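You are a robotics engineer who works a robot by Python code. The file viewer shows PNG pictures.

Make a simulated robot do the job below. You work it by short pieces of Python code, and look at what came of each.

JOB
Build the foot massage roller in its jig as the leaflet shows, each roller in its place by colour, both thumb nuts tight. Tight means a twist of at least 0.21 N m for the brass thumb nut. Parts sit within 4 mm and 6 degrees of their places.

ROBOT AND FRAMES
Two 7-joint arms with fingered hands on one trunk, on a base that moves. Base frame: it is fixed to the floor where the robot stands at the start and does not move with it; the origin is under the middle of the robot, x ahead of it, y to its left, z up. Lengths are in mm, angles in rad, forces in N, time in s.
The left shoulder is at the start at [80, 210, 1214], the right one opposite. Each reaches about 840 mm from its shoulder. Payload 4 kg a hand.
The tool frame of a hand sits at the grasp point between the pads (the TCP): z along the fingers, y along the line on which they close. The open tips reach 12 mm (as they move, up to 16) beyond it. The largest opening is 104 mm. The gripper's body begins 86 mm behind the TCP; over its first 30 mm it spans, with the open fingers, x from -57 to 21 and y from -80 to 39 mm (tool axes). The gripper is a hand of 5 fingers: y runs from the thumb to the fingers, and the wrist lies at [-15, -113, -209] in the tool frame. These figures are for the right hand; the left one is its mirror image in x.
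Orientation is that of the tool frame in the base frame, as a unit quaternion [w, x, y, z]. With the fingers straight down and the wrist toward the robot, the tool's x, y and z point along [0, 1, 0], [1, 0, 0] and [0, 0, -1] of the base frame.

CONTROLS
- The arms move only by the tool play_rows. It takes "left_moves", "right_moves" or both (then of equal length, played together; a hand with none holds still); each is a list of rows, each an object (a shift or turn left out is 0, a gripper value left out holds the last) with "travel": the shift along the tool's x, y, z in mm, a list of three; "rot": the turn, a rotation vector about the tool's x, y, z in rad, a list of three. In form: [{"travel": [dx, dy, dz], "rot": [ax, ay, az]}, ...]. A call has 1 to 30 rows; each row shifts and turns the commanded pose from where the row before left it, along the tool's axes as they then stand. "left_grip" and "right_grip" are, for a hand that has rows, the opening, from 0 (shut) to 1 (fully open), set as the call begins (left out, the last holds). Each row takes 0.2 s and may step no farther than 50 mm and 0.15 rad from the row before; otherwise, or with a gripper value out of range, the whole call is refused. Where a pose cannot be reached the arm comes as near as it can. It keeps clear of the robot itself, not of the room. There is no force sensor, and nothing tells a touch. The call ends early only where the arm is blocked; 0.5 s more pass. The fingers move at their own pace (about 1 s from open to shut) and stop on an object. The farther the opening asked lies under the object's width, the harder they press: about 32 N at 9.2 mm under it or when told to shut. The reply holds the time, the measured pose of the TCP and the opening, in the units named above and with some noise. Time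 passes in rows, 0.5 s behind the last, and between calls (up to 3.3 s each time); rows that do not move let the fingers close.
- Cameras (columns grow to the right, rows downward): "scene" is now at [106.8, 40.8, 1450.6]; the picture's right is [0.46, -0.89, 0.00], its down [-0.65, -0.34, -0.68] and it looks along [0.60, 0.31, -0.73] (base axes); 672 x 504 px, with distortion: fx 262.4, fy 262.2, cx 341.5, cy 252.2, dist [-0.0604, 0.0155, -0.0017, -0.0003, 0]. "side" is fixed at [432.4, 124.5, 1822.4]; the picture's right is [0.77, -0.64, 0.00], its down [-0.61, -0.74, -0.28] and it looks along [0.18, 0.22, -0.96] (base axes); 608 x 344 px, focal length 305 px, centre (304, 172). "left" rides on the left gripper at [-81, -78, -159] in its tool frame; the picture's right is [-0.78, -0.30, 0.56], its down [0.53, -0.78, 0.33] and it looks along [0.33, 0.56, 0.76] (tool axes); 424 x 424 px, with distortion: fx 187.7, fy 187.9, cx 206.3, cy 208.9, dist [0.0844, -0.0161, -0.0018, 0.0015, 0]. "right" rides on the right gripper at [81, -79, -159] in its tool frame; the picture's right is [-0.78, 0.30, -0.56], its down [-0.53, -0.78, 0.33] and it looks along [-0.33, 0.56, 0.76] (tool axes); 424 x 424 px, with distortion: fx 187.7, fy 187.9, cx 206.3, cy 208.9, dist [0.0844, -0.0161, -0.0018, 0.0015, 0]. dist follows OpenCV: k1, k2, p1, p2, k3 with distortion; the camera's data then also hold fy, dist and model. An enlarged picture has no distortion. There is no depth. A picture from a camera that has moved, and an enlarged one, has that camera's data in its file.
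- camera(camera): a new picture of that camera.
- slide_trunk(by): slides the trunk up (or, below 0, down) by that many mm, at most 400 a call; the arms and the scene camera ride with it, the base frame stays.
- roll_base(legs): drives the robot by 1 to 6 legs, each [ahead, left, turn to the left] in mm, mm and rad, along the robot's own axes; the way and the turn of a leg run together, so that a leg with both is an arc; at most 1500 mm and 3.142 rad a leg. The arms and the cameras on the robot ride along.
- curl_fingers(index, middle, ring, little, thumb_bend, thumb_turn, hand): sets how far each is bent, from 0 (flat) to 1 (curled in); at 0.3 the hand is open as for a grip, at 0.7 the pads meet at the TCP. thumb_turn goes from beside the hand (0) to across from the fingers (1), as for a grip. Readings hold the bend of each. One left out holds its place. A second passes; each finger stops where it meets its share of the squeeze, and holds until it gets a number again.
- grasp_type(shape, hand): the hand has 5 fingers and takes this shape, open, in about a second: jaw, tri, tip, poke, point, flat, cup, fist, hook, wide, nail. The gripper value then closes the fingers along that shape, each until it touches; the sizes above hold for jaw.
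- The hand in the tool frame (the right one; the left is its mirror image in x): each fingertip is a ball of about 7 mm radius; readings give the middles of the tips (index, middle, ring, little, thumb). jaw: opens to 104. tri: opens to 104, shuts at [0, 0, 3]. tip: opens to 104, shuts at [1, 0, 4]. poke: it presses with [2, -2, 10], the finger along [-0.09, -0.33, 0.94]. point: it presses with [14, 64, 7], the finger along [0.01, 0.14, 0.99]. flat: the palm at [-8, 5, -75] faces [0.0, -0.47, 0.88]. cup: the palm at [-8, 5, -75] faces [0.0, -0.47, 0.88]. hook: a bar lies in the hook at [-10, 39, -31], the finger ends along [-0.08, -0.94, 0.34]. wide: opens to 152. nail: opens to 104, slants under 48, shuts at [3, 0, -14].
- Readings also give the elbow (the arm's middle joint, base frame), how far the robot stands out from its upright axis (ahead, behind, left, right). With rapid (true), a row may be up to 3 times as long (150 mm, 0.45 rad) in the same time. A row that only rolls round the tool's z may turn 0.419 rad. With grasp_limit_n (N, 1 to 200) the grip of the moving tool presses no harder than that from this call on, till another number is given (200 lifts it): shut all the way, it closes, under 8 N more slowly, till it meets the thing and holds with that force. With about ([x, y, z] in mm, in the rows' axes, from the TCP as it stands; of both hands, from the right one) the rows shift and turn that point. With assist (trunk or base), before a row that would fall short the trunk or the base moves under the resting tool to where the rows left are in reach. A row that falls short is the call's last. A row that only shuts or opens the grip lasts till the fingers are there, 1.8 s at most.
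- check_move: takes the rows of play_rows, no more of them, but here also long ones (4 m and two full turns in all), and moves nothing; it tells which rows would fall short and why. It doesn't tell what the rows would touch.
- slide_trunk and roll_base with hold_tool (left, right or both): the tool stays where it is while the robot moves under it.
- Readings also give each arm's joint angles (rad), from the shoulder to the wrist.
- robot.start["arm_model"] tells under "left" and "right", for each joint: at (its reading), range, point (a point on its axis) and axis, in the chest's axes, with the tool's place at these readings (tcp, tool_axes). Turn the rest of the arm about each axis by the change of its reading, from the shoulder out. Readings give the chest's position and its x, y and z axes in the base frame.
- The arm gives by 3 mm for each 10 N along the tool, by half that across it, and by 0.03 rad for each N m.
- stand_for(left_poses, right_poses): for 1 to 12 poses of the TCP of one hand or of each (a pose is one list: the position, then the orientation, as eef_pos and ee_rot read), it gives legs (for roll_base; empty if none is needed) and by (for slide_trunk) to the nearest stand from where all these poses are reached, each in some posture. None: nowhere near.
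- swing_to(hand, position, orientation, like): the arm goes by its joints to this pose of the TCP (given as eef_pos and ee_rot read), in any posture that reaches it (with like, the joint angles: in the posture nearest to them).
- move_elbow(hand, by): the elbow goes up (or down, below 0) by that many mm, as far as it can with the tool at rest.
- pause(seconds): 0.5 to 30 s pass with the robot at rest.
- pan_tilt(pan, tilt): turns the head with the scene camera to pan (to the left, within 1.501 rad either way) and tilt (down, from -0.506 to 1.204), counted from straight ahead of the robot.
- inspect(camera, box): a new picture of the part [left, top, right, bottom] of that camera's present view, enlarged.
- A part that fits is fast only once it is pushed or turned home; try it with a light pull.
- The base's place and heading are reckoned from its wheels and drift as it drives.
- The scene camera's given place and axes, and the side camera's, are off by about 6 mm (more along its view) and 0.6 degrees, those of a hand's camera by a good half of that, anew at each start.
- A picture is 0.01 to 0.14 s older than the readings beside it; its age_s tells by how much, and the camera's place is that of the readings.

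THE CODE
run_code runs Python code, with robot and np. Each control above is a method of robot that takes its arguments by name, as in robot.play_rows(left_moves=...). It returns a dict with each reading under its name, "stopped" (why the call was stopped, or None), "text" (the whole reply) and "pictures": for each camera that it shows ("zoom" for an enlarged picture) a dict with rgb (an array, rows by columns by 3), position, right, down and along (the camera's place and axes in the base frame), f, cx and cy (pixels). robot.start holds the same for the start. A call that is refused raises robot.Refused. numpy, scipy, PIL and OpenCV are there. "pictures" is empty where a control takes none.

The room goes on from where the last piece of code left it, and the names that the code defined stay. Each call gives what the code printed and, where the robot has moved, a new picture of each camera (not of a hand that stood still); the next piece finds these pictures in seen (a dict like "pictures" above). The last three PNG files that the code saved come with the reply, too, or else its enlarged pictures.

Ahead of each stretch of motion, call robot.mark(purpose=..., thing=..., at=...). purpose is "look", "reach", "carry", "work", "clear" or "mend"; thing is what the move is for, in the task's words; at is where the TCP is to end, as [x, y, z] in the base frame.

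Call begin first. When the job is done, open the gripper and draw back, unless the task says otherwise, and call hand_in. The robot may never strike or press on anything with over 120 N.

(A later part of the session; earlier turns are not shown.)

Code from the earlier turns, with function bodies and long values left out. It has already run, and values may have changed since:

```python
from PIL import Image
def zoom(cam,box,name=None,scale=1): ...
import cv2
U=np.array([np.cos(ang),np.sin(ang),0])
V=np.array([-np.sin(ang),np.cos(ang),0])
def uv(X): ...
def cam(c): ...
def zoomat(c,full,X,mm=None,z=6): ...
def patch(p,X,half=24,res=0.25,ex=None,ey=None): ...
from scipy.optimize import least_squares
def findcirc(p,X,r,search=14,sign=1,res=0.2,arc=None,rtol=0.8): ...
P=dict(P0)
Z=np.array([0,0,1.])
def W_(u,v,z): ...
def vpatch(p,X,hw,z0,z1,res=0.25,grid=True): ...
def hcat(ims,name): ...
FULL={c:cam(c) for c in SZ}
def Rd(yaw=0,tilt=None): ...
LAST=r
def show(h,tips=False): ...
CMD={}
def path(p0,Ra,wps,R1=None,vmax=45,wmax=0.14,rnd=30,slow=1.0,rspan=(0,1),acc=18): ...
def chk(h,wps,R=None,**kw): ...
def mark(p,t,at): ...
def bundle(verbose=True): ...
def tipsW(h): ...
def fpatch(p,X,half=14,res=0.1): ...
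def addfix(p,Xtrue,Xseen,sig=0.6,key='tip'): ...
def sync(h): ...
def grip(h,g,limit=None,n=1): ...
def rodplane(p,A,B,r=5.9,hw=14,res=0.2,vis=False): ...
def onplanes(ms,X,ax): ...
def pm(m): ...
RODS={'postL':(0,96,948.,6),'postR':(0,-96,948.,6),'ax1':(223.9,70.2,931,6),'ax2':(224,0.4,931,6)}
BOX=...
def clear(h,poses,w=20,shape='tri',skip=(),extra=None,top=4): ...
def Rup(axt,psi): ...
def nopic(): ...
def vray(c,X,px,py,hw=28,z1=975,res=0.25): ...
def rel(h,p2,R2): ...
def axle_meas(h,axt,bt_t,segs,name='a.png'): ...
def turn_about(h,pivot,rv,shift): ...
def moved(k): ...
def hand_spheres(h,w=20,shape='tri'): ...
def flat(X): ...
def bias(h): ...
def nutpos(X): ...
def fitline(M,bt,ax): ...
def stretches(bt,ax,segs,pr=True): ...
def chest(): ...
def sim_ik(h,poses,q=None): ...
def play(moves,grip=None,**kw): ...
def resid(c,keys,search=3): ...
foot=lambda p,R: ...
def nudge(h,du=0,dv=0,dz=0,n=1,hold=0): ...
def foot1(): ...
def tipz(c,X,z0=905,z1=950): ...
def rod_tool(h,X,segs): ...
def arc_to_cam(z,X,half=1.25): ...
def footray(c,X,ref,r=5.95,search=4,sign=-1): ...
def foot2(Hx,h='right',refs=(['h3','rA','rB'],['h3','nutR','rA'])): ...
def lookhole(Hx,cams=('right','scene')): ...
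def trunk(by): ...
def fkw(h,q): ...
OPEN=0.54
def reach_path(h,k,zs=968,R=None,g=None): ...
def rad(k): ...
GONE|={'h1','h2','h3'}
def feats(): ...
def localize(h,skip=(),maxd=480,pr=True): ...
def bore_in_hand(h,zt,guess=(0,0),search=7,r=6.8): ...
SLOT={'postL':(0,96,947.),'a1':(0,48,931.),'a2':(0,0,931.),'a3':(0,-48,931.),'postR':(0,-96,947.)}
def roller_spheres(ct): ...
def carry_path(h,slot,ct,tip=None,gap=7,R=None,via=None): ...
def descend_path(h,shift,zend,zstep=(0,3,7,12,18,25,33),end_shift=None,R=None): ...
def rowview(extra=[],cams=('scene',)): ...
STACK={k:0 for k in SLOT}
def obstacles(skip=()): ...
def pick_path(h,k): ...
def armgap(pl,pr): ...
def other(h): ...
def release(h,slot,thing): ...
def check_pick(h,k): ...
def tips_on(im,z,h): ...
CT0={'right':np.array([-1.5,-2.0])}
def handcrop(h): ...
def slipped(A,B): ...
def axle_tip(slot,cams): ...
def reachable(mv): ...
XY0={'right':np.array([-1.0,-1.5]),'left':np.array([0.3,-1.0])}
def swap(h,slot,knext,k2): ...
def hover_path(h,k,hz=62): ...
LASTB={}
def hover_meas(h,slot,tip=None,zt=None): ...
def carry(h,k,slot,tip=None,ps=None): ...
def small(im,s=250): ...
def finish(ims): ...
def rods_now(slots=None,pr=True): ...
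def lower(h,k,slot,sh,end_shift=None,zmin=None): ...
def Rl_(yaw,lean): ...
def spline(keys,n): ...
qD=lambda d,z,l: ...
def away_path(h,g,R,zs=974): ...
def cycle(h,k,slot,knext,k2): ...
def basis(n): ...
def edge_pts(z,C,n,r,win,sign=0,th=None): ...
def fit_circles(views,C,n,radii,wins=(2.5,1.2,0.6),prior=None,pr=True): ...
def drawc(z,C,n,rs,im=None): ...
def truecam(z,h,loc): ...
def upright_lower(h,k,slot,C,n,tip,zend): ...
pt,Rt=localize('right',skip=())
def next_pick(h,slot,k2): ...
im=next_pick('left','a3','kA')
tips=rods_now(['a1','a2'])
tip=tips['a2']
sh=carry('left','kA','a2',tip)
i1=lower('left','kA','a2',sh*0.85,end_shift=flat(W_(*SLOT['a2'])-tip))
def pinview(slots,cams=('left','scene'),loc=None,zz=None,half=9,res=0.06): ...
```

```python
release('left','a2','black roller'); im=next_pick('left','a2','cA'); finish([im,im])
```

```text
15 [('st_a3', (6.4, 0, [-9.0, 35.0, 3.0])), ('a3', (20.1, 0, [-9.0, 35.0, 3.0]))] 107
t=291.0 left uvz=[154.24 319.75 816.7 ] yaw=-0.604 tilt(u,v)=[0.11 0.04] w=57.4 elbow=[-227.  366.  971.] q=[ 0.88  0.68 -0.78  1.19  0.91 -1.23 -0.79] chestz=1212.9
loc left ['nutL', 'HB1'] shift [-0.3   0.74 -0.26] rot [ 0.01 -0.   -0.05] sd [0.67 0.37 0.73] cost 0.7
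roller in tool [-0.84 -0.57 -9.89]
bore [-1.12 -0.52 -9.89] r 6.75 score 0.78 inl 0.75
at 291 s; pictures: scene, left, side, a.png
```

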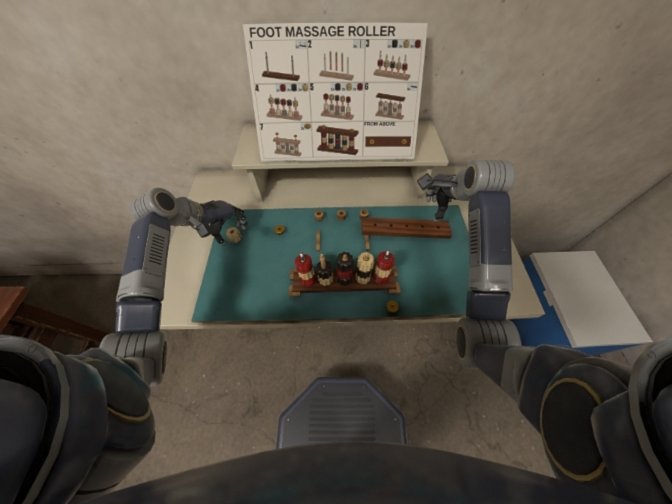

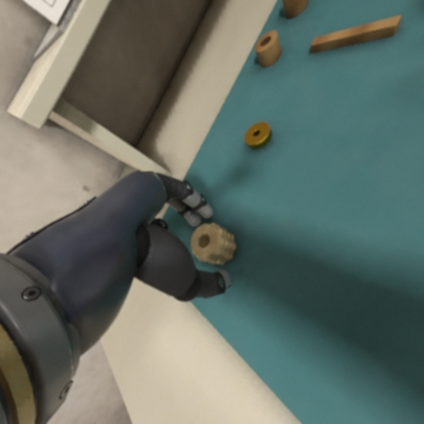

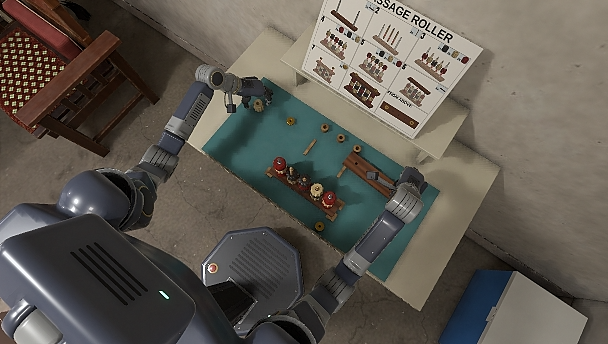

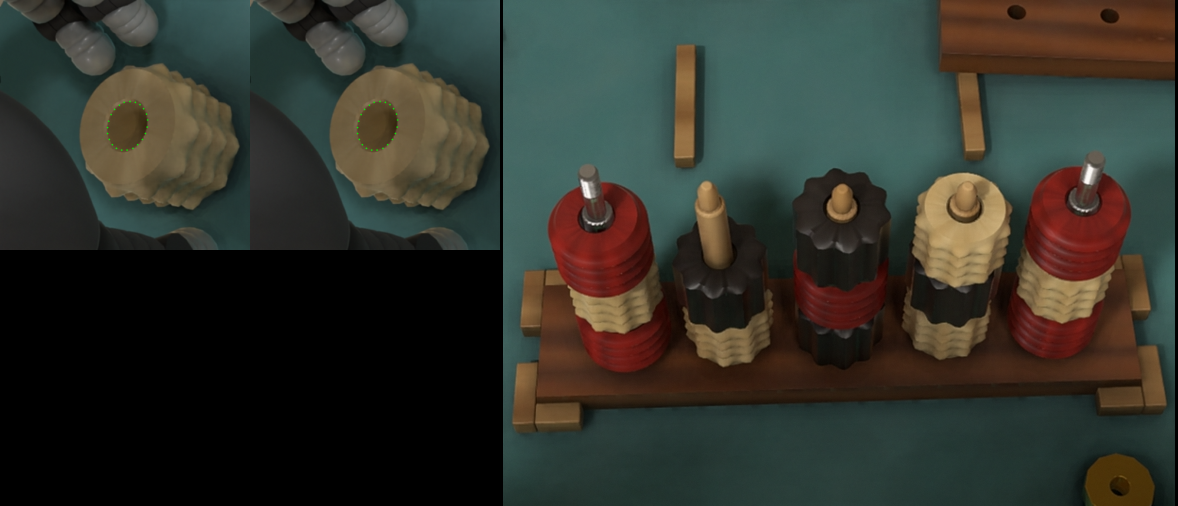

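```python
tips=rods_now(['a1']); tip=tips['a1']
sh=carry('left','cA','a1',tip)
i1=lower('left','cA','a1',sh*0.85,end_shift=flat(W_(*SLOT['a1'])-tip))
pinview(['postL','a1','a2','a3','postR'])
```

```text
{'a1': [2.8, 52.1]}
13 [('a1', (7.0, 12, [-8.0, -1.0, 15.0])), ('postL', (14.8, 9, [5.0, -9.0, 15.0]))] gap 149
w 31.7
t=296.0 left uvz=[  1.79  49.88 964.5 ] yaw=-0.604 tilt(u,v)=[0. 0.] w=30.5 elbow=[-193.  307.  963.] q=[ 0.48  0.61 -0.99  2.08  0.48 -1.69  0.27] chestz=1213.7
loc left ['r1', 'r2', 'r3', 'HB1', 'HB3'] shift [-1.75  0.02  0.37] rot [-0.02  0.04 -0.05] sd [0.46 0.58 0.56] cost 2.8
bore [ 0.36  0.12 -9.89] 6.75 0.89 0.88 bottom [  0.32  50.12 938.76] shift 2.51 1.97
to 905.9 [('st_a2', (5.3, 9, [-9.0, 27.0, 3.0])), ('st_postL', (8.8, 9, [-0.0, -32.0, -6.0]))]
t=298.5 left uvz=[  2.58  49.36 905.9 ] yaw=-0.604 tilt(u,v)=[0. 0.] w=29.8 elbow=[-250.  301.  936.] q=[ 0.61  0.41 -1.13  2.02  0.34 -1.51  0.14] chestz=1213.8
slip (2.7, 0.85)
loc left ['r1', 'r2', 'r3', 'r4', 'HB3'] shift [-0.09  0.17  0.85] rot [-0.05 -0.03 -0.04] sd [0.58 0.47 0.64] cost 1.0
at 298 s; pictures: scene, left, side, a.png
```

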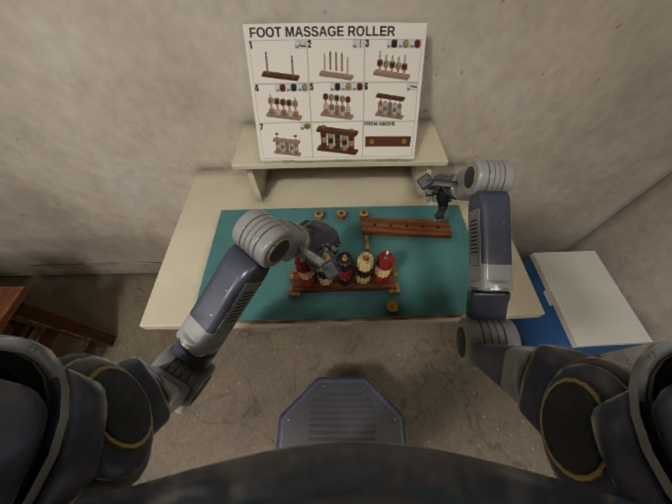

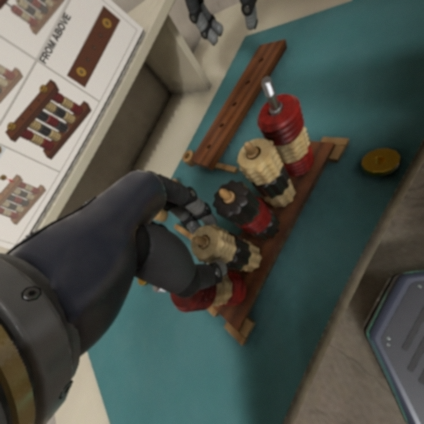

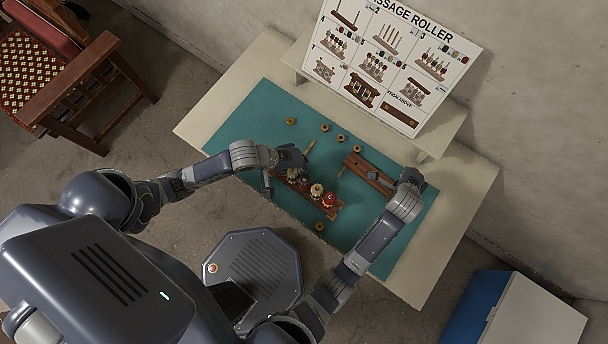

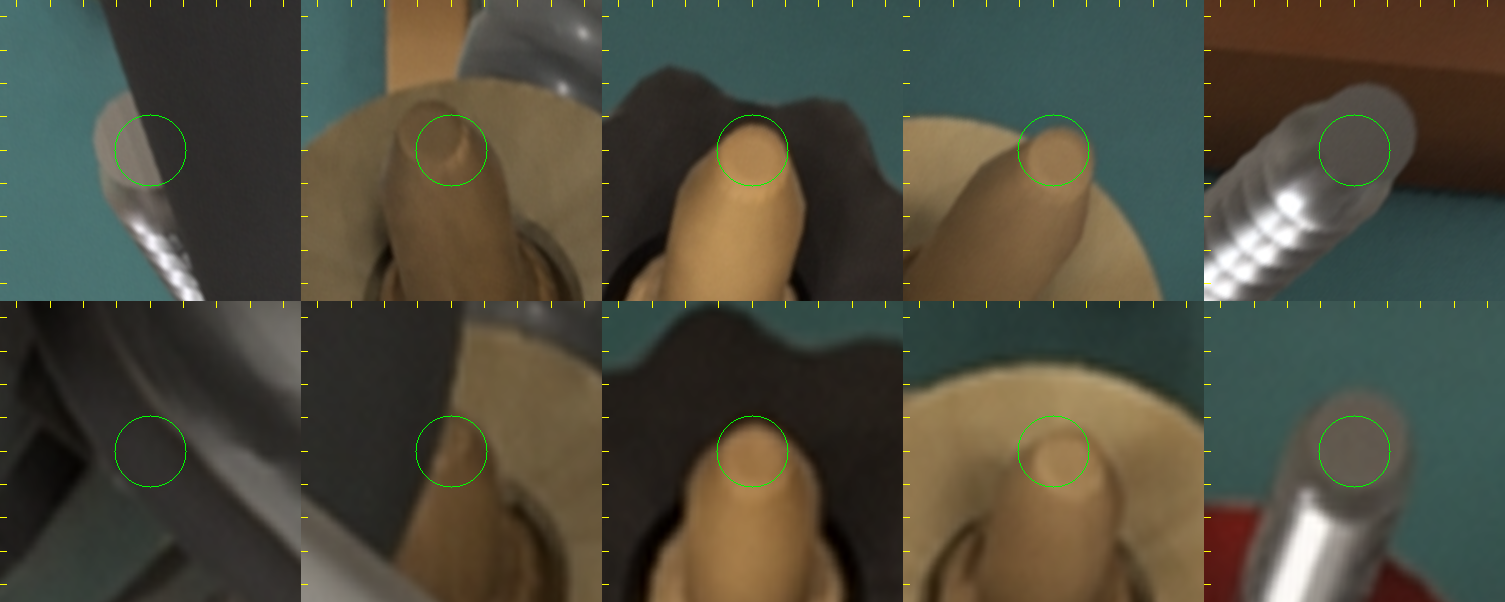

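```python
mark('work','left wooden axle upright',CMD['left'][0]-0.8*U-0.9*V)
nudge('left',-0.8,-0.9,0,n=2); show('left')
pinview(['postL','a1','a2','a3','postR'])
```

```text
t=299.3 left uvz=[  2.31  47.57 906.3 ] yaw=-0.604 tilt(u,v)=[0. 0.] w=29.8 elbow=[-250.  298.  937.] q=[ 0.61  0.41 -1.13  2.02  0.34 -1.51  0.15] chestz=1213.8
loc left ['r1', 'r2', 'r3', 'r4', 'HB3'] shift [0.02 1.49 1.04] rot [ 0.04 -0.03 -0.04] sd [0.58 0.48 0.65] cost 2.8
at 299 s; pictures: scene, side, a.png
```

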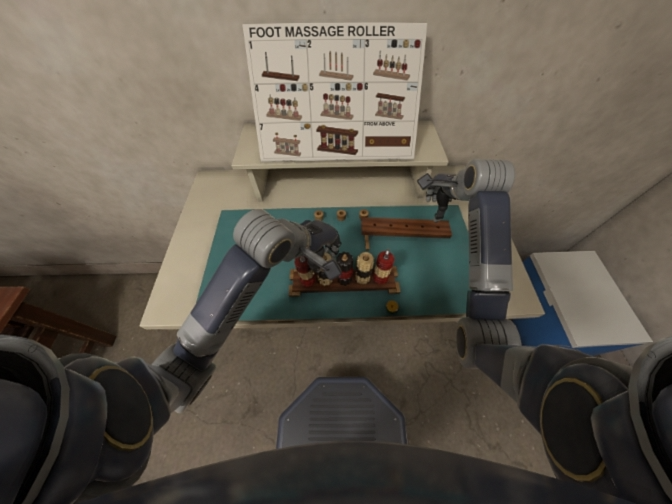

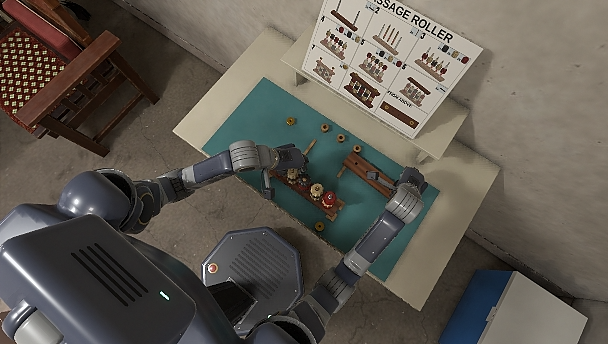

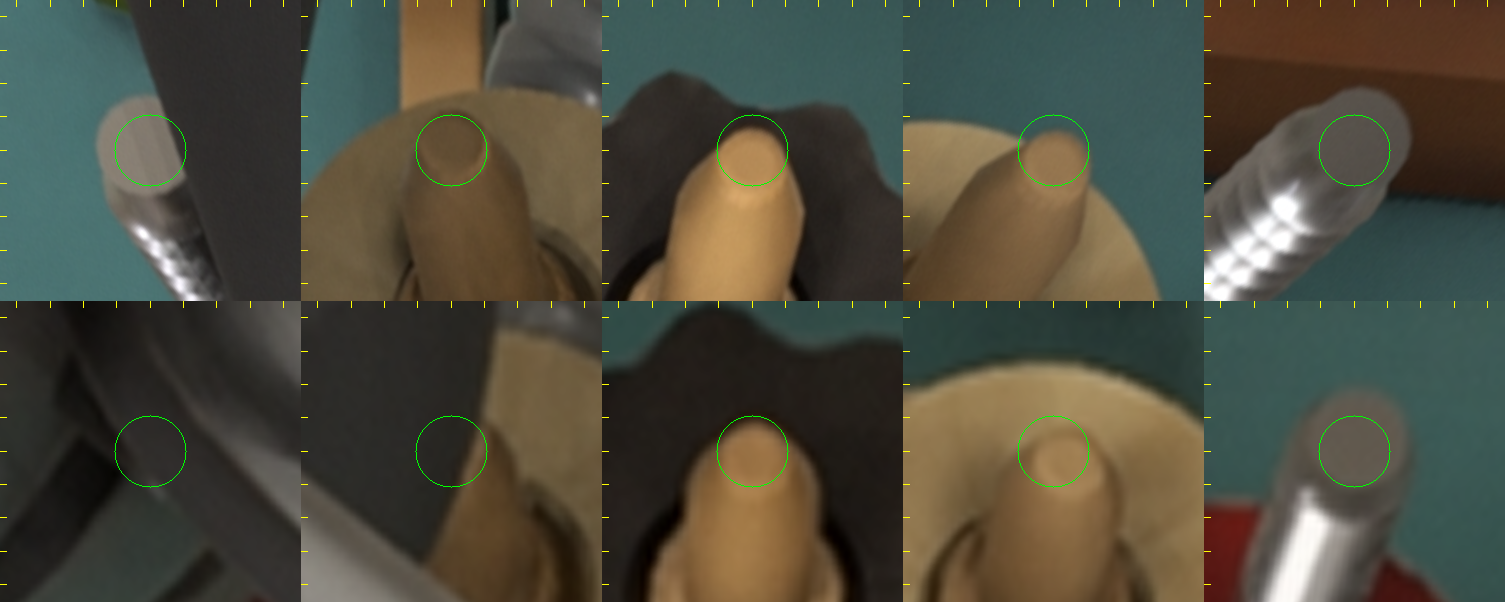

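```python
a=zoom('scene',[305,120,420,165]); b=zoom('scene',[355,80,425,125]); c=zoom('scene',[250,118,320,165])
FULL['right']=cam('right')
hcat([a['rgb'],b['rgb']],'a.png'); 
hcat([c['rgb'],FULL['right']['rgb']],'b.png')
z=zoomat('right',FULL['right'],P['r3'],mm=60); z2=zoomat('right',FULL['right'],P['r5'],mm=50); z3=zoomat('left',cam('left'),P['r2'],mm=70)
hcat([x['rgb'] for x in (z,z2,z3) if x is not None],'c.png')
```

```text
at 299 s; pictures: a.png, b.png, c.png
```

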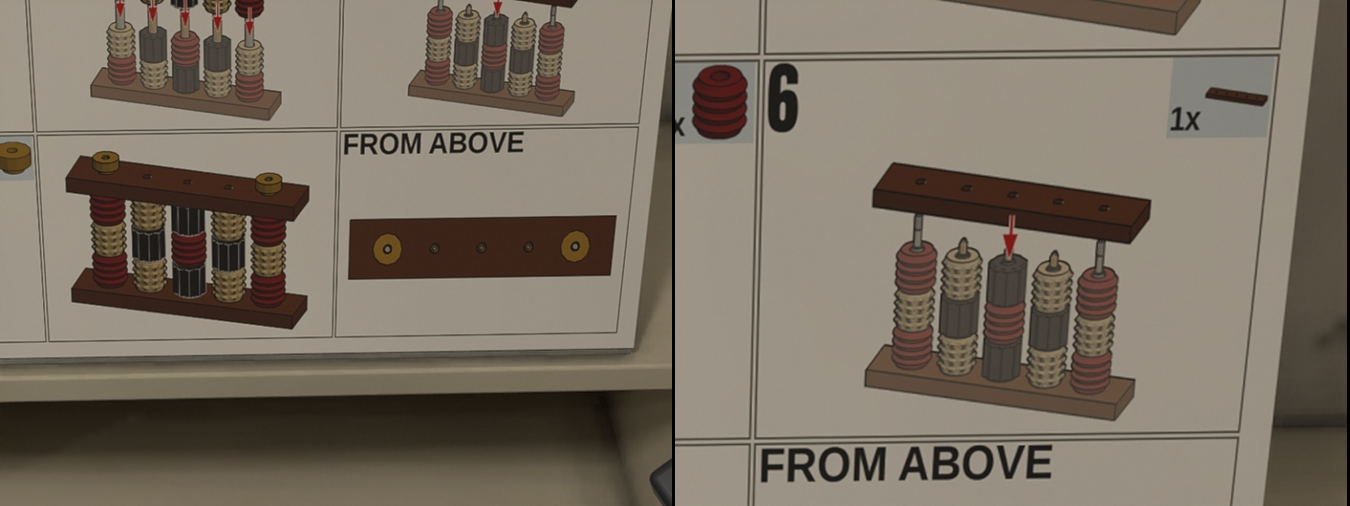

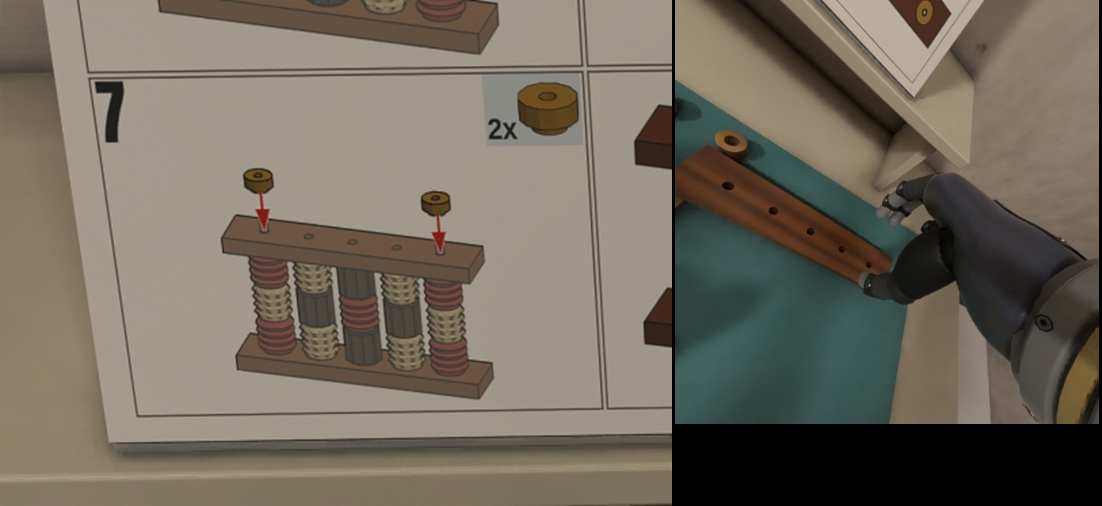

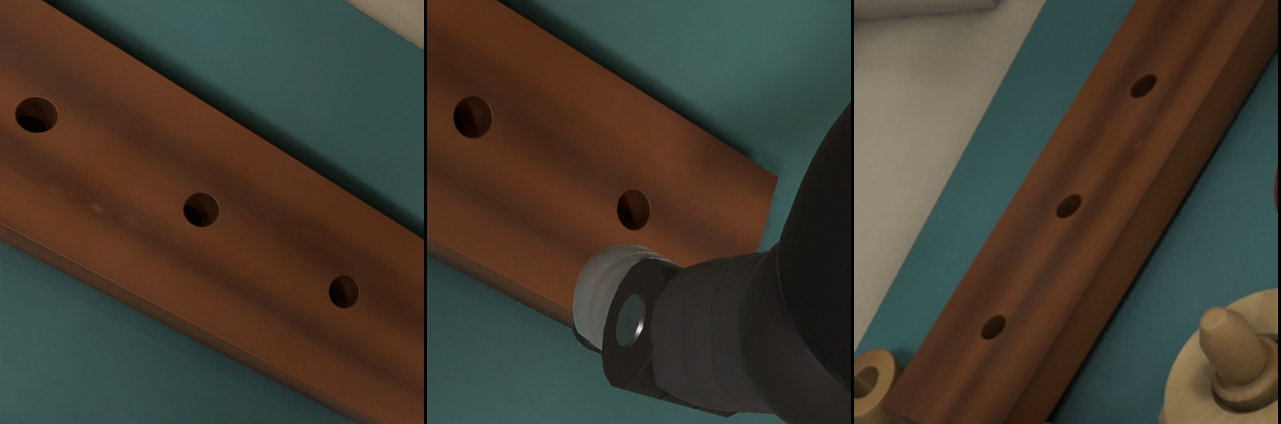

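```python
print(BOX,RODS)
print({k:uv(np.array(FULL[k]['position'])).round() for k in ('scene','side')})
print([k for k in LAST.keys()])
print(OPEN,XY0,CT0)
```

```text
{'table': (-112, 420, -530, 530, 700, 791.0), 'base': (-28, 28, -138, 138, 791.0, 807.0), 'shelf': (277.5, 430, -300, 300, 944, 960), 'leaf': (300, 430, -220, 220, 990, 1240), 'rail': (141, 204, -190, -55, 790.6, 818), 'legR': (308, 430, -279, -261, 780, 945), 'legL': (308, 430, 261, 279, 780, 945), 'rail2': (134, 197, -333, -190, 790.6, 812.5)} {'postL': (0, 96, 948.0, 6), 'postR': (0, -96, 948.0, 6), 'a1': (0, 48, 931, 6), 'a2': (0, 0, 931, 6), 'a3': (0, -48, 931, 6), 'hold1': (224.8, 70, 813, 14), 'hold2': (224.8, 0, 813, 14), 'hold3': (224.8, -70, 813, 14)}
{'scene': array([-313.,   13., 1436.]), 'side': array([-195., -132., 1822.])}
['stopped', 'text', 't', 'left_eef_pos', 'left_ee_rot', 'left_grip_width', 'left_shape', 'left_bend', 'left_fingertips', 'left_joint angles', 'left_elbow', 'right_eef_pos', 'right_ee_rot', 'right_grip_width', 'right_shape', 'right_bend', 'right_fingertips', 'right_joint angles', 'right_elbow', "left joints allow a turn about the tool's z of", 'trunk travel left (down, up)', 'robot x, y, heading', 'stands out', 'chest position', 'chest axes', 'head pan, tilt', 'pictures']
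0.54 {'right': array([ 0. , -1.5]), 'left': array([ 0.3, -1. ])} {'right': array([-2.5, -2.5]), 'left': array([ 0.5, -1.5])}
at 299 s; pictures: none, as the robot has not moved
```

```python
ims=[]
for c,k in (('left','nutR'),('scene','nutR'),('scene','nutL'),('side','nutL'),('side','nutR')):
    FULL[c]=cam(c); z=zoomat(c,FULL[c],P[k]-7*Z,mm=22)
    if z is None: continue
    if c=='left': z=truecam(z,'left',localize('left'))
    ims.append(vpatch(z,P[k],22,775,820,res=0.15)[0])
hcat(ims,'a.png')
```

```text
loc left ['r1', 'r2', 'r3', 'r4', 'HB3'] shift [0.07 1.47 0.98] rot [ 0.04 -0.04 -0.04] sd [0.58 0.48 0.65] cost 2.6
at 299 s; pictures: a.png
```

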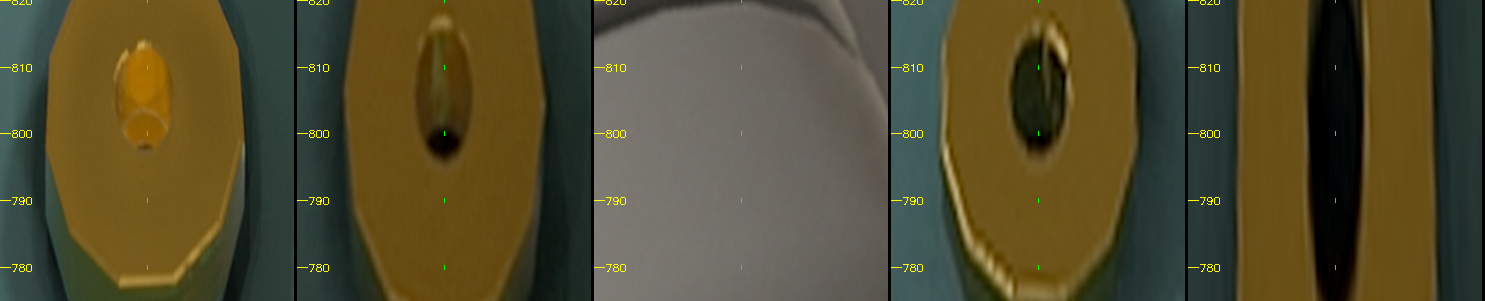

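```python
z=zoomat('left',FULL['left'],P['nutR']-7*Z,mm=22); z2=zoomat('scene',FULL['scene'],P['nutR']-7*Z,mm=22); hcat([z['rgb'],z2['rgb']],'a.png')
for h in('left','right'):
    print(h,[np.round(j['range'],2).tolist() for j in robot.start['arm_model'][h]['joints']] if 'joints' in robot.start['arm_model'][h] else robot.start['arm_model'][h])
print(LAST['trunk travel left (down, up)'])
for h,v,y0 in(('left',96,-0.6),('right',-96,0.3)):
    for sg in(1,-1):
        ys=y0+sg*np.arange(0,4.01,0.2); out=sim_ik(h,[(W_(0,v,950),Rd(y)) for y in ys])
        for y,(q,ok,el) in list(zip(ys,out))[::2]: print(h,round(y,1),ok,q.round(2),el.round())
```

```text
left {'at': [-1.3919, -1.16134, 2.51293, 2.28778, 1.5893, -1.93278, 0.29915], 'range': [[-1.8675, 1.8675], [-1.15192, 2.16421], [-2.56563, 2.56563], [0.03491, 2.56563], [-2.86234, 2.86234], [-2.00713, 2.00713], [-3.00197, 3.00197]], 'point': [[77.8, 207.9, 70.6], [77.9, 208.0, 0.6], [63.3, 289.3, -35.1], [18.7, 470.6, -133.4], [62.3, 424.9, -58.3], [164.0, 368.4, 109.2], [206.3, 368.5, 53.4]], 'axis': [[-0.0017, -0.0017, 1.0], [-0.984, -0.1779, -0.002], [0.1625, -0.9034, 0.3969], [0.8385, -0.0856, -0.5382], [-0.4989, 0.2768, -0.8213], [-0.2348, -0.9553, -0.1794], [-0.6036, -0.0014, 0.7973]], 'slides': [False, False, False, False, False, False, False], 'tcp': [278.0, 353.7, -99.8], 'tool_axes': [[-0.0002, 1.0, 0.0016], [1.0, 0.0002, 0.0022], [0.0022, 0.0016, -1.0]]}
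right {'at': [-0.81036, 1.08594, 0.2817, 1.64864, -0.67073, -2.01254, 0.09111], 'range': [[-1.8675, 1.8675], [-1.15192, 2.16421], [-2.56563, 2.56563], [0.03491, 2.56563], [-2.86234, 2.86234], [-2.00713, 2.00713], [-3.00197, 3.00197]], 'point': [[77.8, -212.1, 69.9], [77.9, -212.0, -0.1], [132.9, -154.3, -41.9], [250.9, -22.1, -156.3], [282.1, -27.4, -63.5], [375.8, -10.8, 116.9], [418.1, -10.8, 61.1]], 'axis': [[0.0017, 0.0017, -1.0], [0.7245, -0.6893, 0.0001], [0.6106, 0.6418, -0.464], [0.607, -0.7556, -0.2462], [0.4596, 0.081, 0.8844], [0.0725, -0.9959, 0.0536], [0.6037, 0.0011, -0.7972]], 'slides': [False, False, False, False, False, False, False], 'tcp': [489.8, 4.5, -92.0], 'tool_axes': [[0.0001, 1.0, 0.0014], [1.0, -0.0001, 0.0024], [0.0024, 0.0014, -1.0]]}
[-589.0, 251.0]
left -0.6 True [ 0.7   0.5  -1.03  2.12  0.52 -1.66  0.08] [-238.  319.  946.]
left -0.2 True [ 0.56  0.47 -1.06  2.16  0.17 -1.78  0.5 ] [-230.  303.  943.]
left 0.2 True [ 0.35  0.52 -1.04  2.11 -0.07 -1.98  0.91] [-204.  284.  949.]
left 0.6 True [-0.82  0.4   0.22  1.98 -0.77 -1.98  0.77] [-269.  145.  930.]
left 1.0 True [-1.19  0.61  0.68  1.81 -1.16 -1.96  0.96] [-289.   70.  958.]
left 1.4 True [-1.27  0.83  0.93  1.63 -1.44 -1.95  1.24] [-290.   12. 1003.]
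left 1.8 True [-1.24  1.07  1.16  1.45 -1.67 -1.95  1.58] [-273.  -30. 1062.]
left 2.2 True [-1.15  1.3   1.41  1.31 -1.85 -1.95  1.97] [-241.  -52. 1129.]
left 2.6 True [-1.02  1.49  1.66  1.22 -1.96 -1.94  2.36] [-201.  -48. 1191.]
left 3.0 True [-0.9   1.58  1.78  1.2  -1.91 -1.97  2.71] [-169.  -30. 1219.]
left 3.4 False [-0.85  1.61  1.81  1.34 -1.76 -1.96  2.87] [-155.  -21. 1230.]
left -0.6 True [ 0.7   0.5  -1.03  2.12  0.52 -1.66  0.08] [-238.  319.  946.]
left -1.0 True [ 0.75  0.59 -0.99  2.    0.87 -1.63 -0.3 ] [-224.  339.  959.]
left -1.4 True [ 0.72  0.71 -0.97  1.84  1.16 -1.67 -0.65] [-198.  354.  980.]
left -1.8 True [ 0.63  0.83 -0.96  1.65  1.37 -1.76 -0.99] [-165.  358. 1004.]
left -2.2 True [ 0.52  0.94 -0.98  1.48  1.51 -1.89 -1.32] [-132.  350. 1030.]
left -2.6 True [ 0.44  1.1  -1.13  1.33  1.66 -1.96 -1.65] [ -98.  346. 1072.]
left -3.0 True [ 0.37  1.31 -1.4   1.23  1.85 -1.96 -2.  ] [ -66.  337. 1134.]
left -3.4 True [ 0.26  1.49 -1.65  1.2   1.96 -1.95 -2.36] [ -45.  310. 1190.]
left -3.8 True [ 0.17  1.57 -1.77  1.24  1.91 -1.97 -2.68] [ -38.  285. 1217.]
left -4.2 True [ 0.13  1.62 -1.83  1.35  1.79 -1.96 -2.96] [ -36.  270. 1235.]
left -4.6 False [ 0.11  1.62 -1.83  1.61  1.58 -1.96 -2.96] [ -35.  265. 1233.]
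right 0.3 True [ 0.14  0.31 -0.43  2.14  0.13 -1.77  0.06] [-273. -217.  922.]
right 0.7 True [ 0.24  0.36 -0.38  2.07  0.47 -1.79 -0.32] [-261. -227.  926.]
right 1.1 True [ 0.29  0.46 -0.36  1.92  0.75 -1.88 -0.65] [-236. -240.  936.]
right 1.5 True [ 0.42  0.61 -0.54  1.74  1.04 -1.92 -0.91] [-206. -275.  957.]
right 1.9 True [ 0.45  0.77 -0.7   1.56  1.27 -1.97 -1.18] [-174. -300.  987.]
right 2.3 True [ 0.47  0.98 -0.96  1.39  1.52 -1.97 -1.47] [-138. -327. 1036.]
right 2.7 True [ 0.42  1.19 -1.23  1.26  1.73 -1.97 -1.81] [-103. -334. 1096.]
right 3.1 True [ 0.33  1.39 -1.5   1.19  1.89 -1.97 -2.17] [ -75. -320. 1157.]
right 3.5 True [ 0.23  1.54 -1.73  1.19  1.96 -1.95 -2.52] [ -59. -293. 1206.]
right 3.9 True [ 0.15  1.61 -1.82  1.26  1.88 -1.96 -2.82] [ -53. -272. 1228.]
right 4.3 False [ 0.14  1.62 -1.82  1.46  1.69 -1.96 -2.96] [ -52. -267. 1232.]
right 0.3 True [ 0.14  0.31 -0.43  2.14  0.13 -1.77  0.06] [-273. -217.  922.]
right -0.1 True [ 0.    0.33 -0.49  2.13 -0.19 -1.86  0.47] [-265. -209.  923.]
right -0.5 True [-0.49  0.36 -0.09  2.03 -0.57 -1.97  0.71] [-265. -160.  926.]
right -0.9 True [-1.07  0.52  0.54  1.88 -1.01 -1.96  0.85] [-285.  -75.  945.]
right -1.3 True [-1.23  0.74  0.83  1.69 -1.33 -1.94  1.11] [-288.  -12.  984.]
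right -1.7 True [-1.24  0.98  1.06  1.51 -1.59 -1.94  1.43] [-275.   36. 1038.]
right -2.1 True [-1.17  1.21  1.31  1.35 -1.79 -1.94  1.8 ] [-246.   64. 1104.]
right -2.5 True [-1.05  1.43  1.57  1.24 -1.94 -1.94  2.2 ] [-207.   66. 1171.]
right -2.9 True [-0.93  1.53  1.71  1.18 -1.92 -1.98  2.57] [-172.   49. 1204.]
right -3.3 True [-0.82  1.62  1.84  1.2  -1.86 -1.96  2.9 ] [-148.   29. 1232.]
right -3.7 False [-0.8   1.62  1.81  1.45 -1.65 -1.96  2.9 ] [-143.   25. 1232.]
at 299 s; pictures: a.png
```

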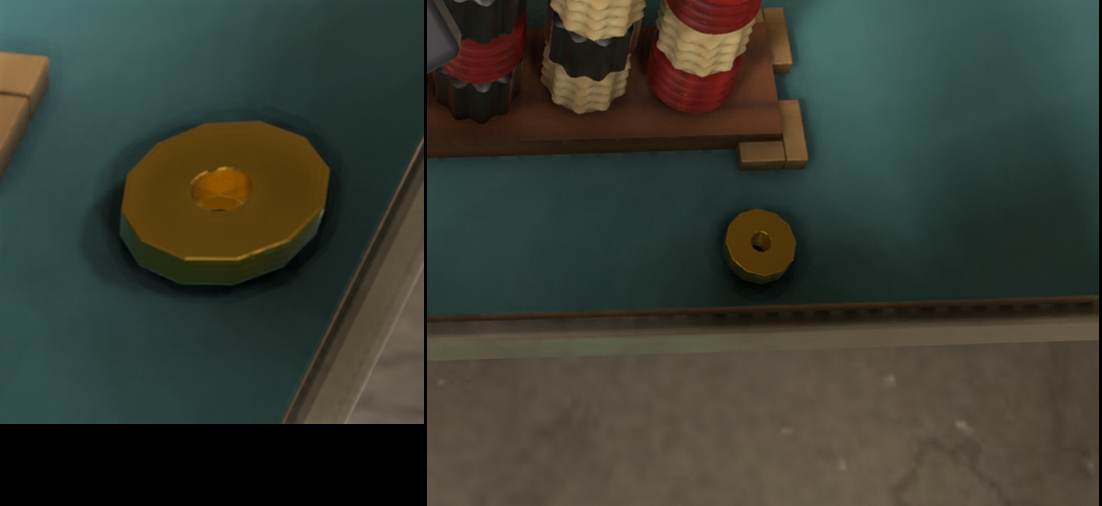

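```python
WAITL=flat(P['nutL'])+860*Z
ps=away_path('left',WAITL,Rd(-0.6)); STACK['a1']=3
cl=clear('left',ps,54,skip=('table','a1','st_a1'),top=3); print(len(ps),cl)
# rail frame
ex=P['r1']-P['r5']; ex/=np.linalg.norm(ex); ey=np.cross(ex,Z); ey/=np.linalg.norm(ey); ez=np.cross(ex,ey)
RR=np.c_[ex,ey,ez]; print(RR.T@np.c_[U,V,Z])
RC=np.mean([P['r%d'%i] for i in range(1,6)],0); print(uv(RC),uv(P['r3']))
gR=RC+ez*(8.5-3.7)+ex*0.3
pr_=path(*CMD['right'],[gR-ez*60,gR],RR,rspan=(0,0.6),vmax=30,acc=12,slow=2.0,rnd=35)
cr=clear('right',pr_,74,skip=('table',),top=4); print(len(pr_),cr,uv(gR))
assert cl[0][1][0]>2 and cr[0][1][0]>2 and reachable({'left':ps}) and reachable({'right':pr_})
mark('clear','cream roller',WAITL); grip('left',0.52); play({'left':ps}); show('left')
mark('reach','top rail',gR); play({'right':pr_},{'right':0.70}); show('right',True)
pt,Rt=localize('right'); print('rail centre in tool',Rt.T@(RC-pt),'rail x in tool',Rt.T@ex)
pinview(['postL','a1','a2','a3','postR'],cams=('scene','side'))
```

```text
10 [('st_a2', (6.1, 0, [-9.0, 34.0, 3.0])), ('st_postL', (11.6, 0, [-0.0, -34.0, 3.0])), ('a2', (19.8, 0, [-9.0, 34.0, 3.0]))]
[[ 0.05  1.    0.04]
 [ 1.   -0.05  0.  ]
 [ 0.    0.04 -1.  ]]
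[ 169.29 -193.79  812.14] [ 169.29 -193.78  812.1 ]
7 [('rail2', (1.1, 5, [0.0, -44.0, 3.0])), ('rail', (2.7, 6, [9.0, 44.0, 3.0])), ('shelf', (49.4, 1, [9.0, 54.0, -48.0])), ('postR', (59.6, 6, [86.0, -87.0, -170.0]))] [ 169.31 -193.3   807.36]
Traceback (most recent call last):
  File "code124", line 11, in <module>
    assert cl[0][1][0]>2 and cr[0][1][0]>2 and reachable({'left':ps}) and reachable({'right':pr_})
           ^^^^^^^^^^^^^^^^^^^^^^^^^^^^^^^^^^^^^^^^^^^^^^^^^^^^^^^^^^^^^^^^^^^^^^^^^^^^^^^^^^^^^^^
AssertionError
at 299 s; pictures: none, as the robot has not moved
```

```python
s=hand_spheres('right',74); m=1e9
for p_,R_ in pr_:
    c=(p_+s[:,:3]@R_.T-(RC+ez*8.5))@RR; q=np.abs(c)-[138,28,8.5]; m=min(m,(np.linalg.norm(np.maximum(q,0),axis=1)+np.minimum(q.max(1),0)-s[:,3]).min())
print('gap to rail',m); assert m>3 and reachable({'left':ps}) and reachable({'right':pr_})
mark('clear','cream roller',WAITL); grip('left',0.52); play({'left':ps}); show('left')
mark('reach','top rail',gR); play({'right':pr_},{'right':0.70}); show('right',True)
pt,Rt=localize('right'); print('rail centre in tool',Rt.T@(RC-pt),'rail x in tool',Rt.T@ex)
pinview(['postL','a1','a2','a3','postR'],cams=('scene','side'))
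```

```text
gap to rail 8.49999999999985
t=303.4 left uvz=[174.   187.69 860.2 ] yaw=-0.607 tilt(u,v)=[0.11 0.04] w=54.2 elbow=[-191.  343.  981.] q=[ 0.64  0.71 -0.84  1.34  0.76 -1.22 -0.38] chestz=1213.9
t=305.3 right uvz=[ 169.54 -191.29  805.7 ] yaw=-0.043 tilt(u,v)=[0.02 2.29] w=72.2 elbow=[-235. -227.  936.] q=[ 0.2   0.45 -0.29  1.34  0.1  -1.13  0.11] chestz=1213.1
   tips [[9.2, 42.9, 4.0], [-8.7, 42.7, 4.1], [-24.5, -8.0, -56.3], [-37.1, -7.7, -61.7], [-0.1, -43.7, 2.5]] bend [0.42, 0.42, 0.95, 0.96, 0.42, 0.99]
loc right ['r1', 'r2', 'r3', 'HB2', 'HB3'] shift [ 0.51  0.11 -0.22] rot [-0.03  0.01  0.03] sd [0.22 0.1  0.33] cost 0.5
rail centre in tool [-2.38 -0.67 -6.76] rail x in tool [ 1.  0. -0.]
at 305 s; pictures: scene, right, left, side, a.png
```

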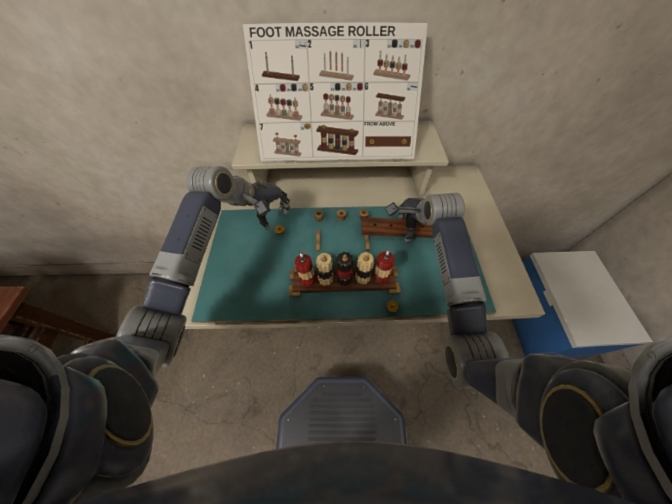

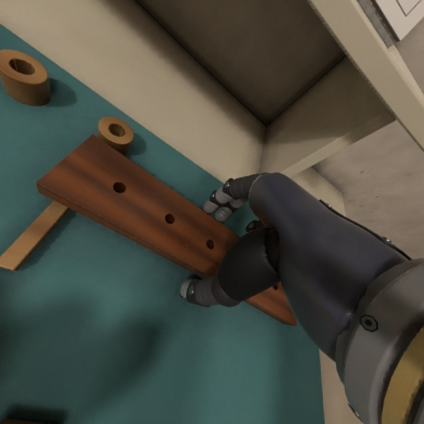

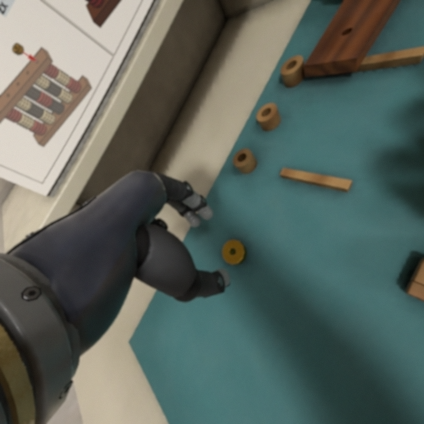

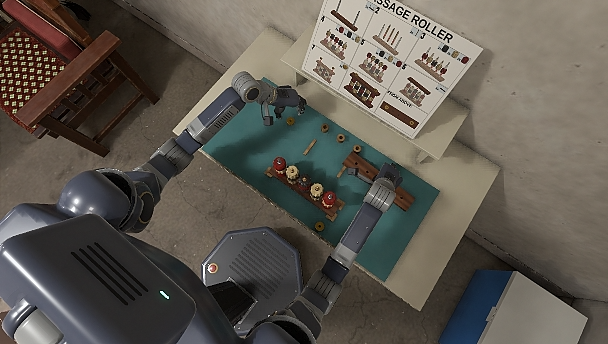

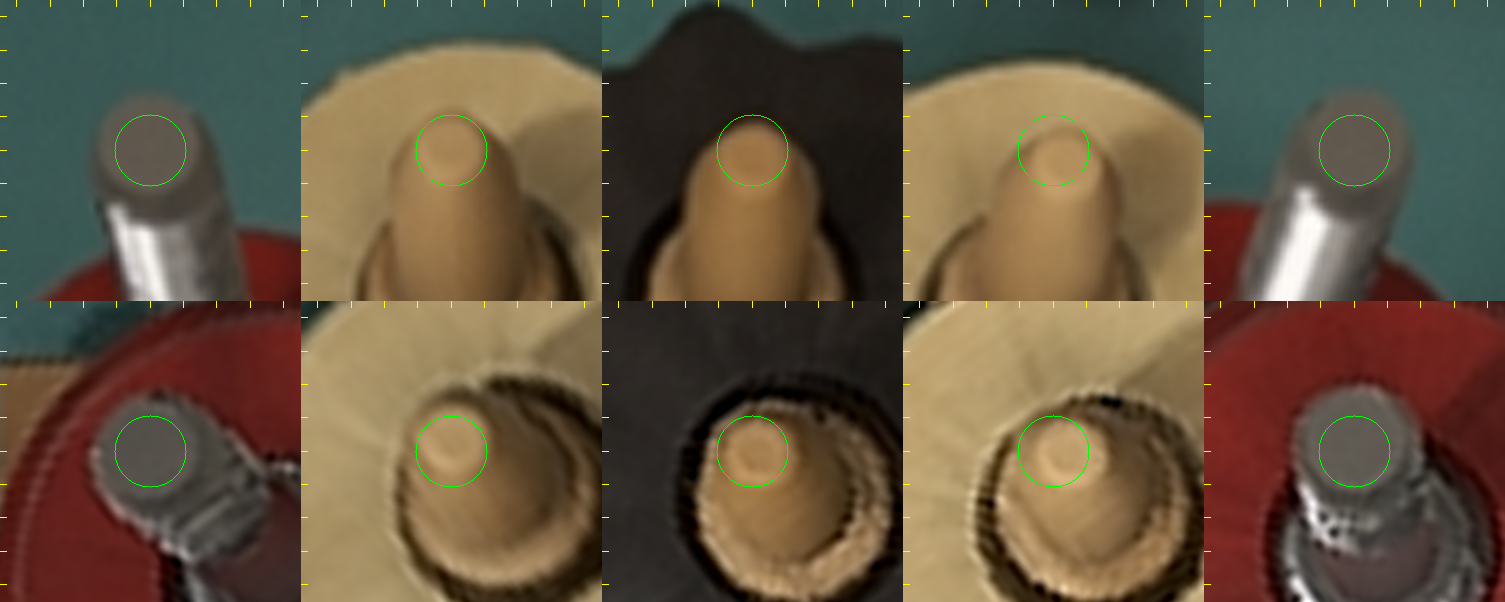

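```python
ctR=Rt.T@(RC-pt); c0,Rc0=CMD['right']; Rh=Rd(0.001)
tg=W_(0.3,0.1,947+6+17)-Rh@ctR
ps=path(c0,Rc0,[c0+85*Z,W_(75,-45,979),np.r_[tg[:2],tg[2]+14],tg],Rh,rspan=(0.06,0.6),vmax=34,acc=9,slow=1.6,rnd=40)
railS=np.array([[x+ctR[0],y+ctR[1],ctR[2]+8.5,9.5] for x in np.arange(-130,131,13) for y in(-20,-7,7,20)])
cl=clear('right',ps,58,skip=('table','rail','rail2'),extra=railS,top=4); print(len(ps),cl)
sl=hand_spheres('left',56); a=CMD['left'][0]+sl[:,:3]@CMD['left'][1].T
print('rail-left gap',min((np.linalg.norm(a[:,None]-(p_+railS[:,:3]@R_.T)[None],axis=2)-sl[:,3][:,None]-9.5).min() for p_,R_ in ps),armgap([CMD['left']],ps))
assert reachable({'right':ps})
grip('right',0.48,30); show('right',True)
def railmeas(cams=('right','side','scene'),pred=None,search=4,pr=True):
    """hole tops of the held rail; returns centre and long axis"""
    loc=localize('right',pr=pr); p_,R_=loc
    C,ax=(p_+R_@ctR,R_@AXR) if pred is None else pred
    rays=[];vis=[]
    for c in cams:
        if c!='right': FULL[c]=cam(c)
        for i in range(5):
            X=C+ax*(96-48*i); z=zoomat(c,FULL[c],X,mm=14)
            if z is None: continue
            if c=='right': z=truecam(z,c,loc)
            f=findcirc(z,X,4.6,search,res=0.125)
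            if f and f['inl']>0.55 and f['score']>0.65 and abs(f['r']-4.6)<0.4:
                d=f['W']-z['position']; rays.append((c,i,z['position'],d/np.linalg.norm(d))); vis.append(f['vis'])
                if pr: print(c,i+1,uv(f['W']).round(2),round(f['r'],2),round(f['score'],2),round(f['inl'],2))
    def res(x):
        a2=ax+x[3]*U+x[4]*Z; a2=a2/np.linalg.norm(a2)
        return np.concatenate([np.cross(C+x[:3]+a2*(96-48*i)-o,d)/0.2 for c,i,o,d in rays]+[x[:3]/np.array([3,3,1.5]),x[3:]/0.03])
    f=least_squares(res,np.zeros(5),loss='soft_l1',x_scale=[1,1,1,.01,.01]); x=f.x; a2=ax+x[3]*U+x[4]*Z; a2/=np.linalg.norm(a2); C2=C+x[:3]
    sd_=np.sqrt(np.diag(np.linalg.inv(f.jac.T@f.jac)))
    print('rail L hole',uv(C2+96*a2).round(2),'R hole',uv(C2-96*a2).round(2),'cost',round(2*f.cost,1),'sd',sd_[:3].round(2),(sd_[3:]*96).round(2),'in tool',(R_.T@(C2-p_)).round(2),(R_.T@a2).round(4))
    return C2,a2,loc,vis
AXR=np.array([1.,0,0])
for i in range(1,6): GONE.add('r%d'%i)
C2,a2,loc,vis=railmeas(); hcat(vis[:8],'a.png')
```

```text
15 [('postL', (4.2, 14, [89.0, -8.0, 2.0])), ('postR', (4.2, 14, [-93.0, -8.0, 2.0])), ('hold3', (8.1, 0, [128.0, 19.0, 2.0])), ('a2', (21.0, 14, [-2.0, -8.0, 2.0]))]
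rail-left gap 37.66018852505121 116
t=306.6 right uvz=[ 169.69 -191.12  805.7 ] yaw=-0.043 tilt(u,v)=[0.02 2.29] w=47.6 elbow=[-235. -227.  936.] q=[ 0.2   0.45 -0.29  1.34  0.1  -1.13  0.11] chestz=1213.1
   tips [[9.3, 33.7, 4.0], [-9.0, 33.3, 4.6], [-25.1, -7.3, -59.7], [-35.8, -7.2, -66.4], [0.2, -33.0, 2.9]] bend [0.5, 0.5, 0.98, 1.0, 0.55, 1.0]
loc right ['HB2', 'HB3'] shift [-0.04  0.17 -0.21] rot [-0.01 -0.    0.01] sd [0.54 0.39 0.66] cost 0.1
right 1 [174.11 -98.36 815.96] 4.85 0.91 1.0
right 2 [ 171.76 -146.27  814.06] 4.82 0.91 1.0
right 3 [ 169.41 -194.22  812.15] 4.76 0.91 0.94
side 1 [174.28 -98.44 815.96] 4.8 0.94 0.81
side 2 [ 171.93 -146.32  814.06] 4.84 0.93 0.92
side 5 [ 165.03 -289.96  808.34] 4.81 0.93 0.81
scene 1 [174.34 -98.38 815.96] 4.79 0.91 0.78
scene 2 [ 171.89 -146.22  814.06] 4.76 0.91 0.79
scene 4 [ 167.36 -242.04  810.25] 4.73 0.89 0.78
rail L hole [174.14 -98.37 816.07] R hole [ 165.02 -289.99  808.26] cost 2.3 sd [0.18 0.07 0.3 ] [0.24 0.44] in tool [-2.96  0.06 -6.79] [ 1.  0. -0.]
at 307 s; pictures: scene, right, side, a.png
```

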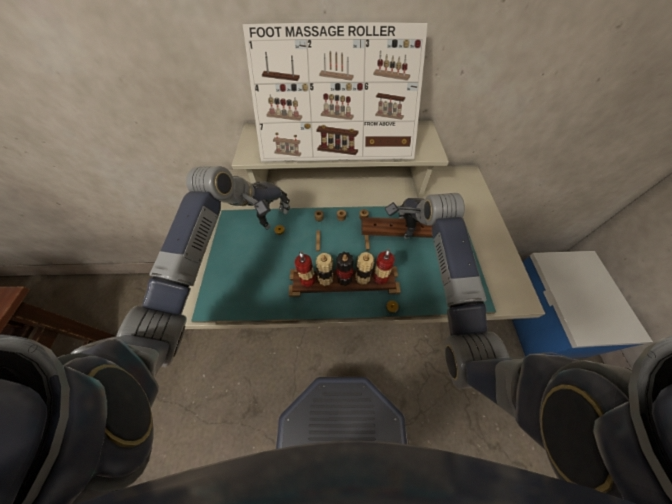

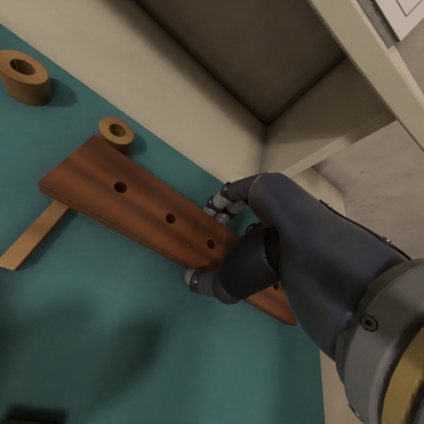

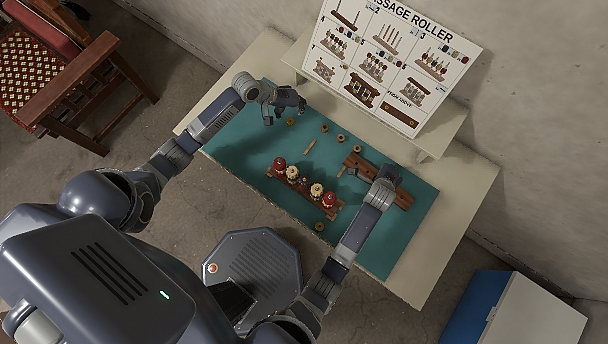

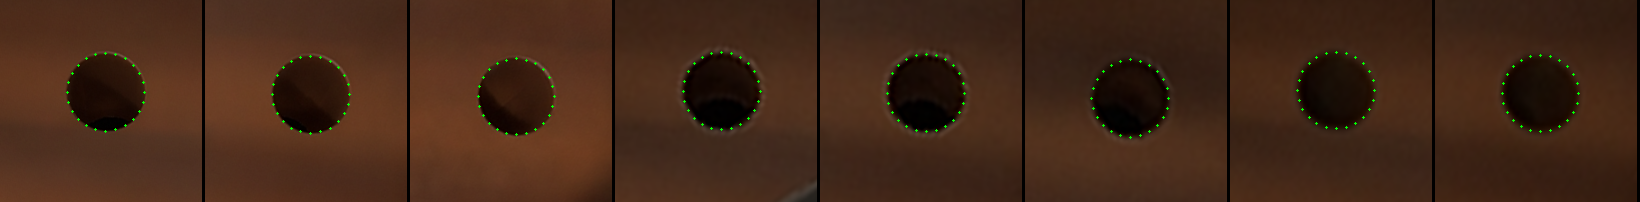

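```python
ctR=loc[1].T@(C2-loc[0]); AXR=loc[1].T@a2
tg=W_(0.3,0.1,947+6+17)-Rh@ctR
ps=path(c0,Rc0,[c0+85*Z,W_(75,-45,979),np.r_[tg[:2],tg[2]+14],tg],Rh,rspan=(0.06,0.6),vmax=34,acc=9,slow=1.6,rnd=40)
assert reachable({'right':ps})
mark('carry','top rail',W_(0,3,927)); play({'right':ps}); show('right',True)
C2,a2,loc,vis=railmeas(); hcat(vis[:8],'a.png')
```

```text
t=310.8 right uvz=[  0.31   3.31 960.9 ] yaw=-0.001 tilt(u,v)=[0.09 0.07] w=51.6 elbow=[-217. -176.  943.] q=[-0.26  0.5  -0.54  1.98 -0.2  -1.92  0.66] chestz=1213.2
   tips [[8.0, 32.3, 4.4], [-7.9, 33.1, 4.4], [-24.9, -5.3, -63.5], [-36.1, -7.1, -68.0], [-0.6, -34.7, 3.6]] bend [0.5, 0.5, 1.0, 1.0, 0.49, 1.0]
loc right ['nutL', 'HB1', 'HB2'] shift [0.57 0.22 0.56] rot [ 0.03 -0.03 -0.02] sd [0.55 0.57 0.63] cost 0.6
right 2 [ -1.24  49.7  968.37] 4.76 0.92 0.96
right 3 [ -1.99   2.61 968.25] 4.7 0.93 0.94
side 1 [ -0.03  97.21 968.5 ] 4.85 0.91 0.93
side 4 [ -1.54 -47.   968.12] 4.83 0.9 0.93
side 5 [ -1.93 -94.84 967.99] 4.86 0.88 0.83
scene 1 [ -0.15  97.37 968.5 ] 4.76 0.93 0.92
scene 2 [ -1.04  49.26 968.37] 4.75 0.93 0.9
rail L hole [ -0.1   97.31 968.32] R hole [ -1.06 -94.63 963.67] cost 6.0 sd [0.14 0.08 0.42] [0.24 0.69] in tool [-2.18 -1.46 -4.54] [ 1.    0.   -0.02]
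at 311 s; pictures: scene, right, side, a.png
```

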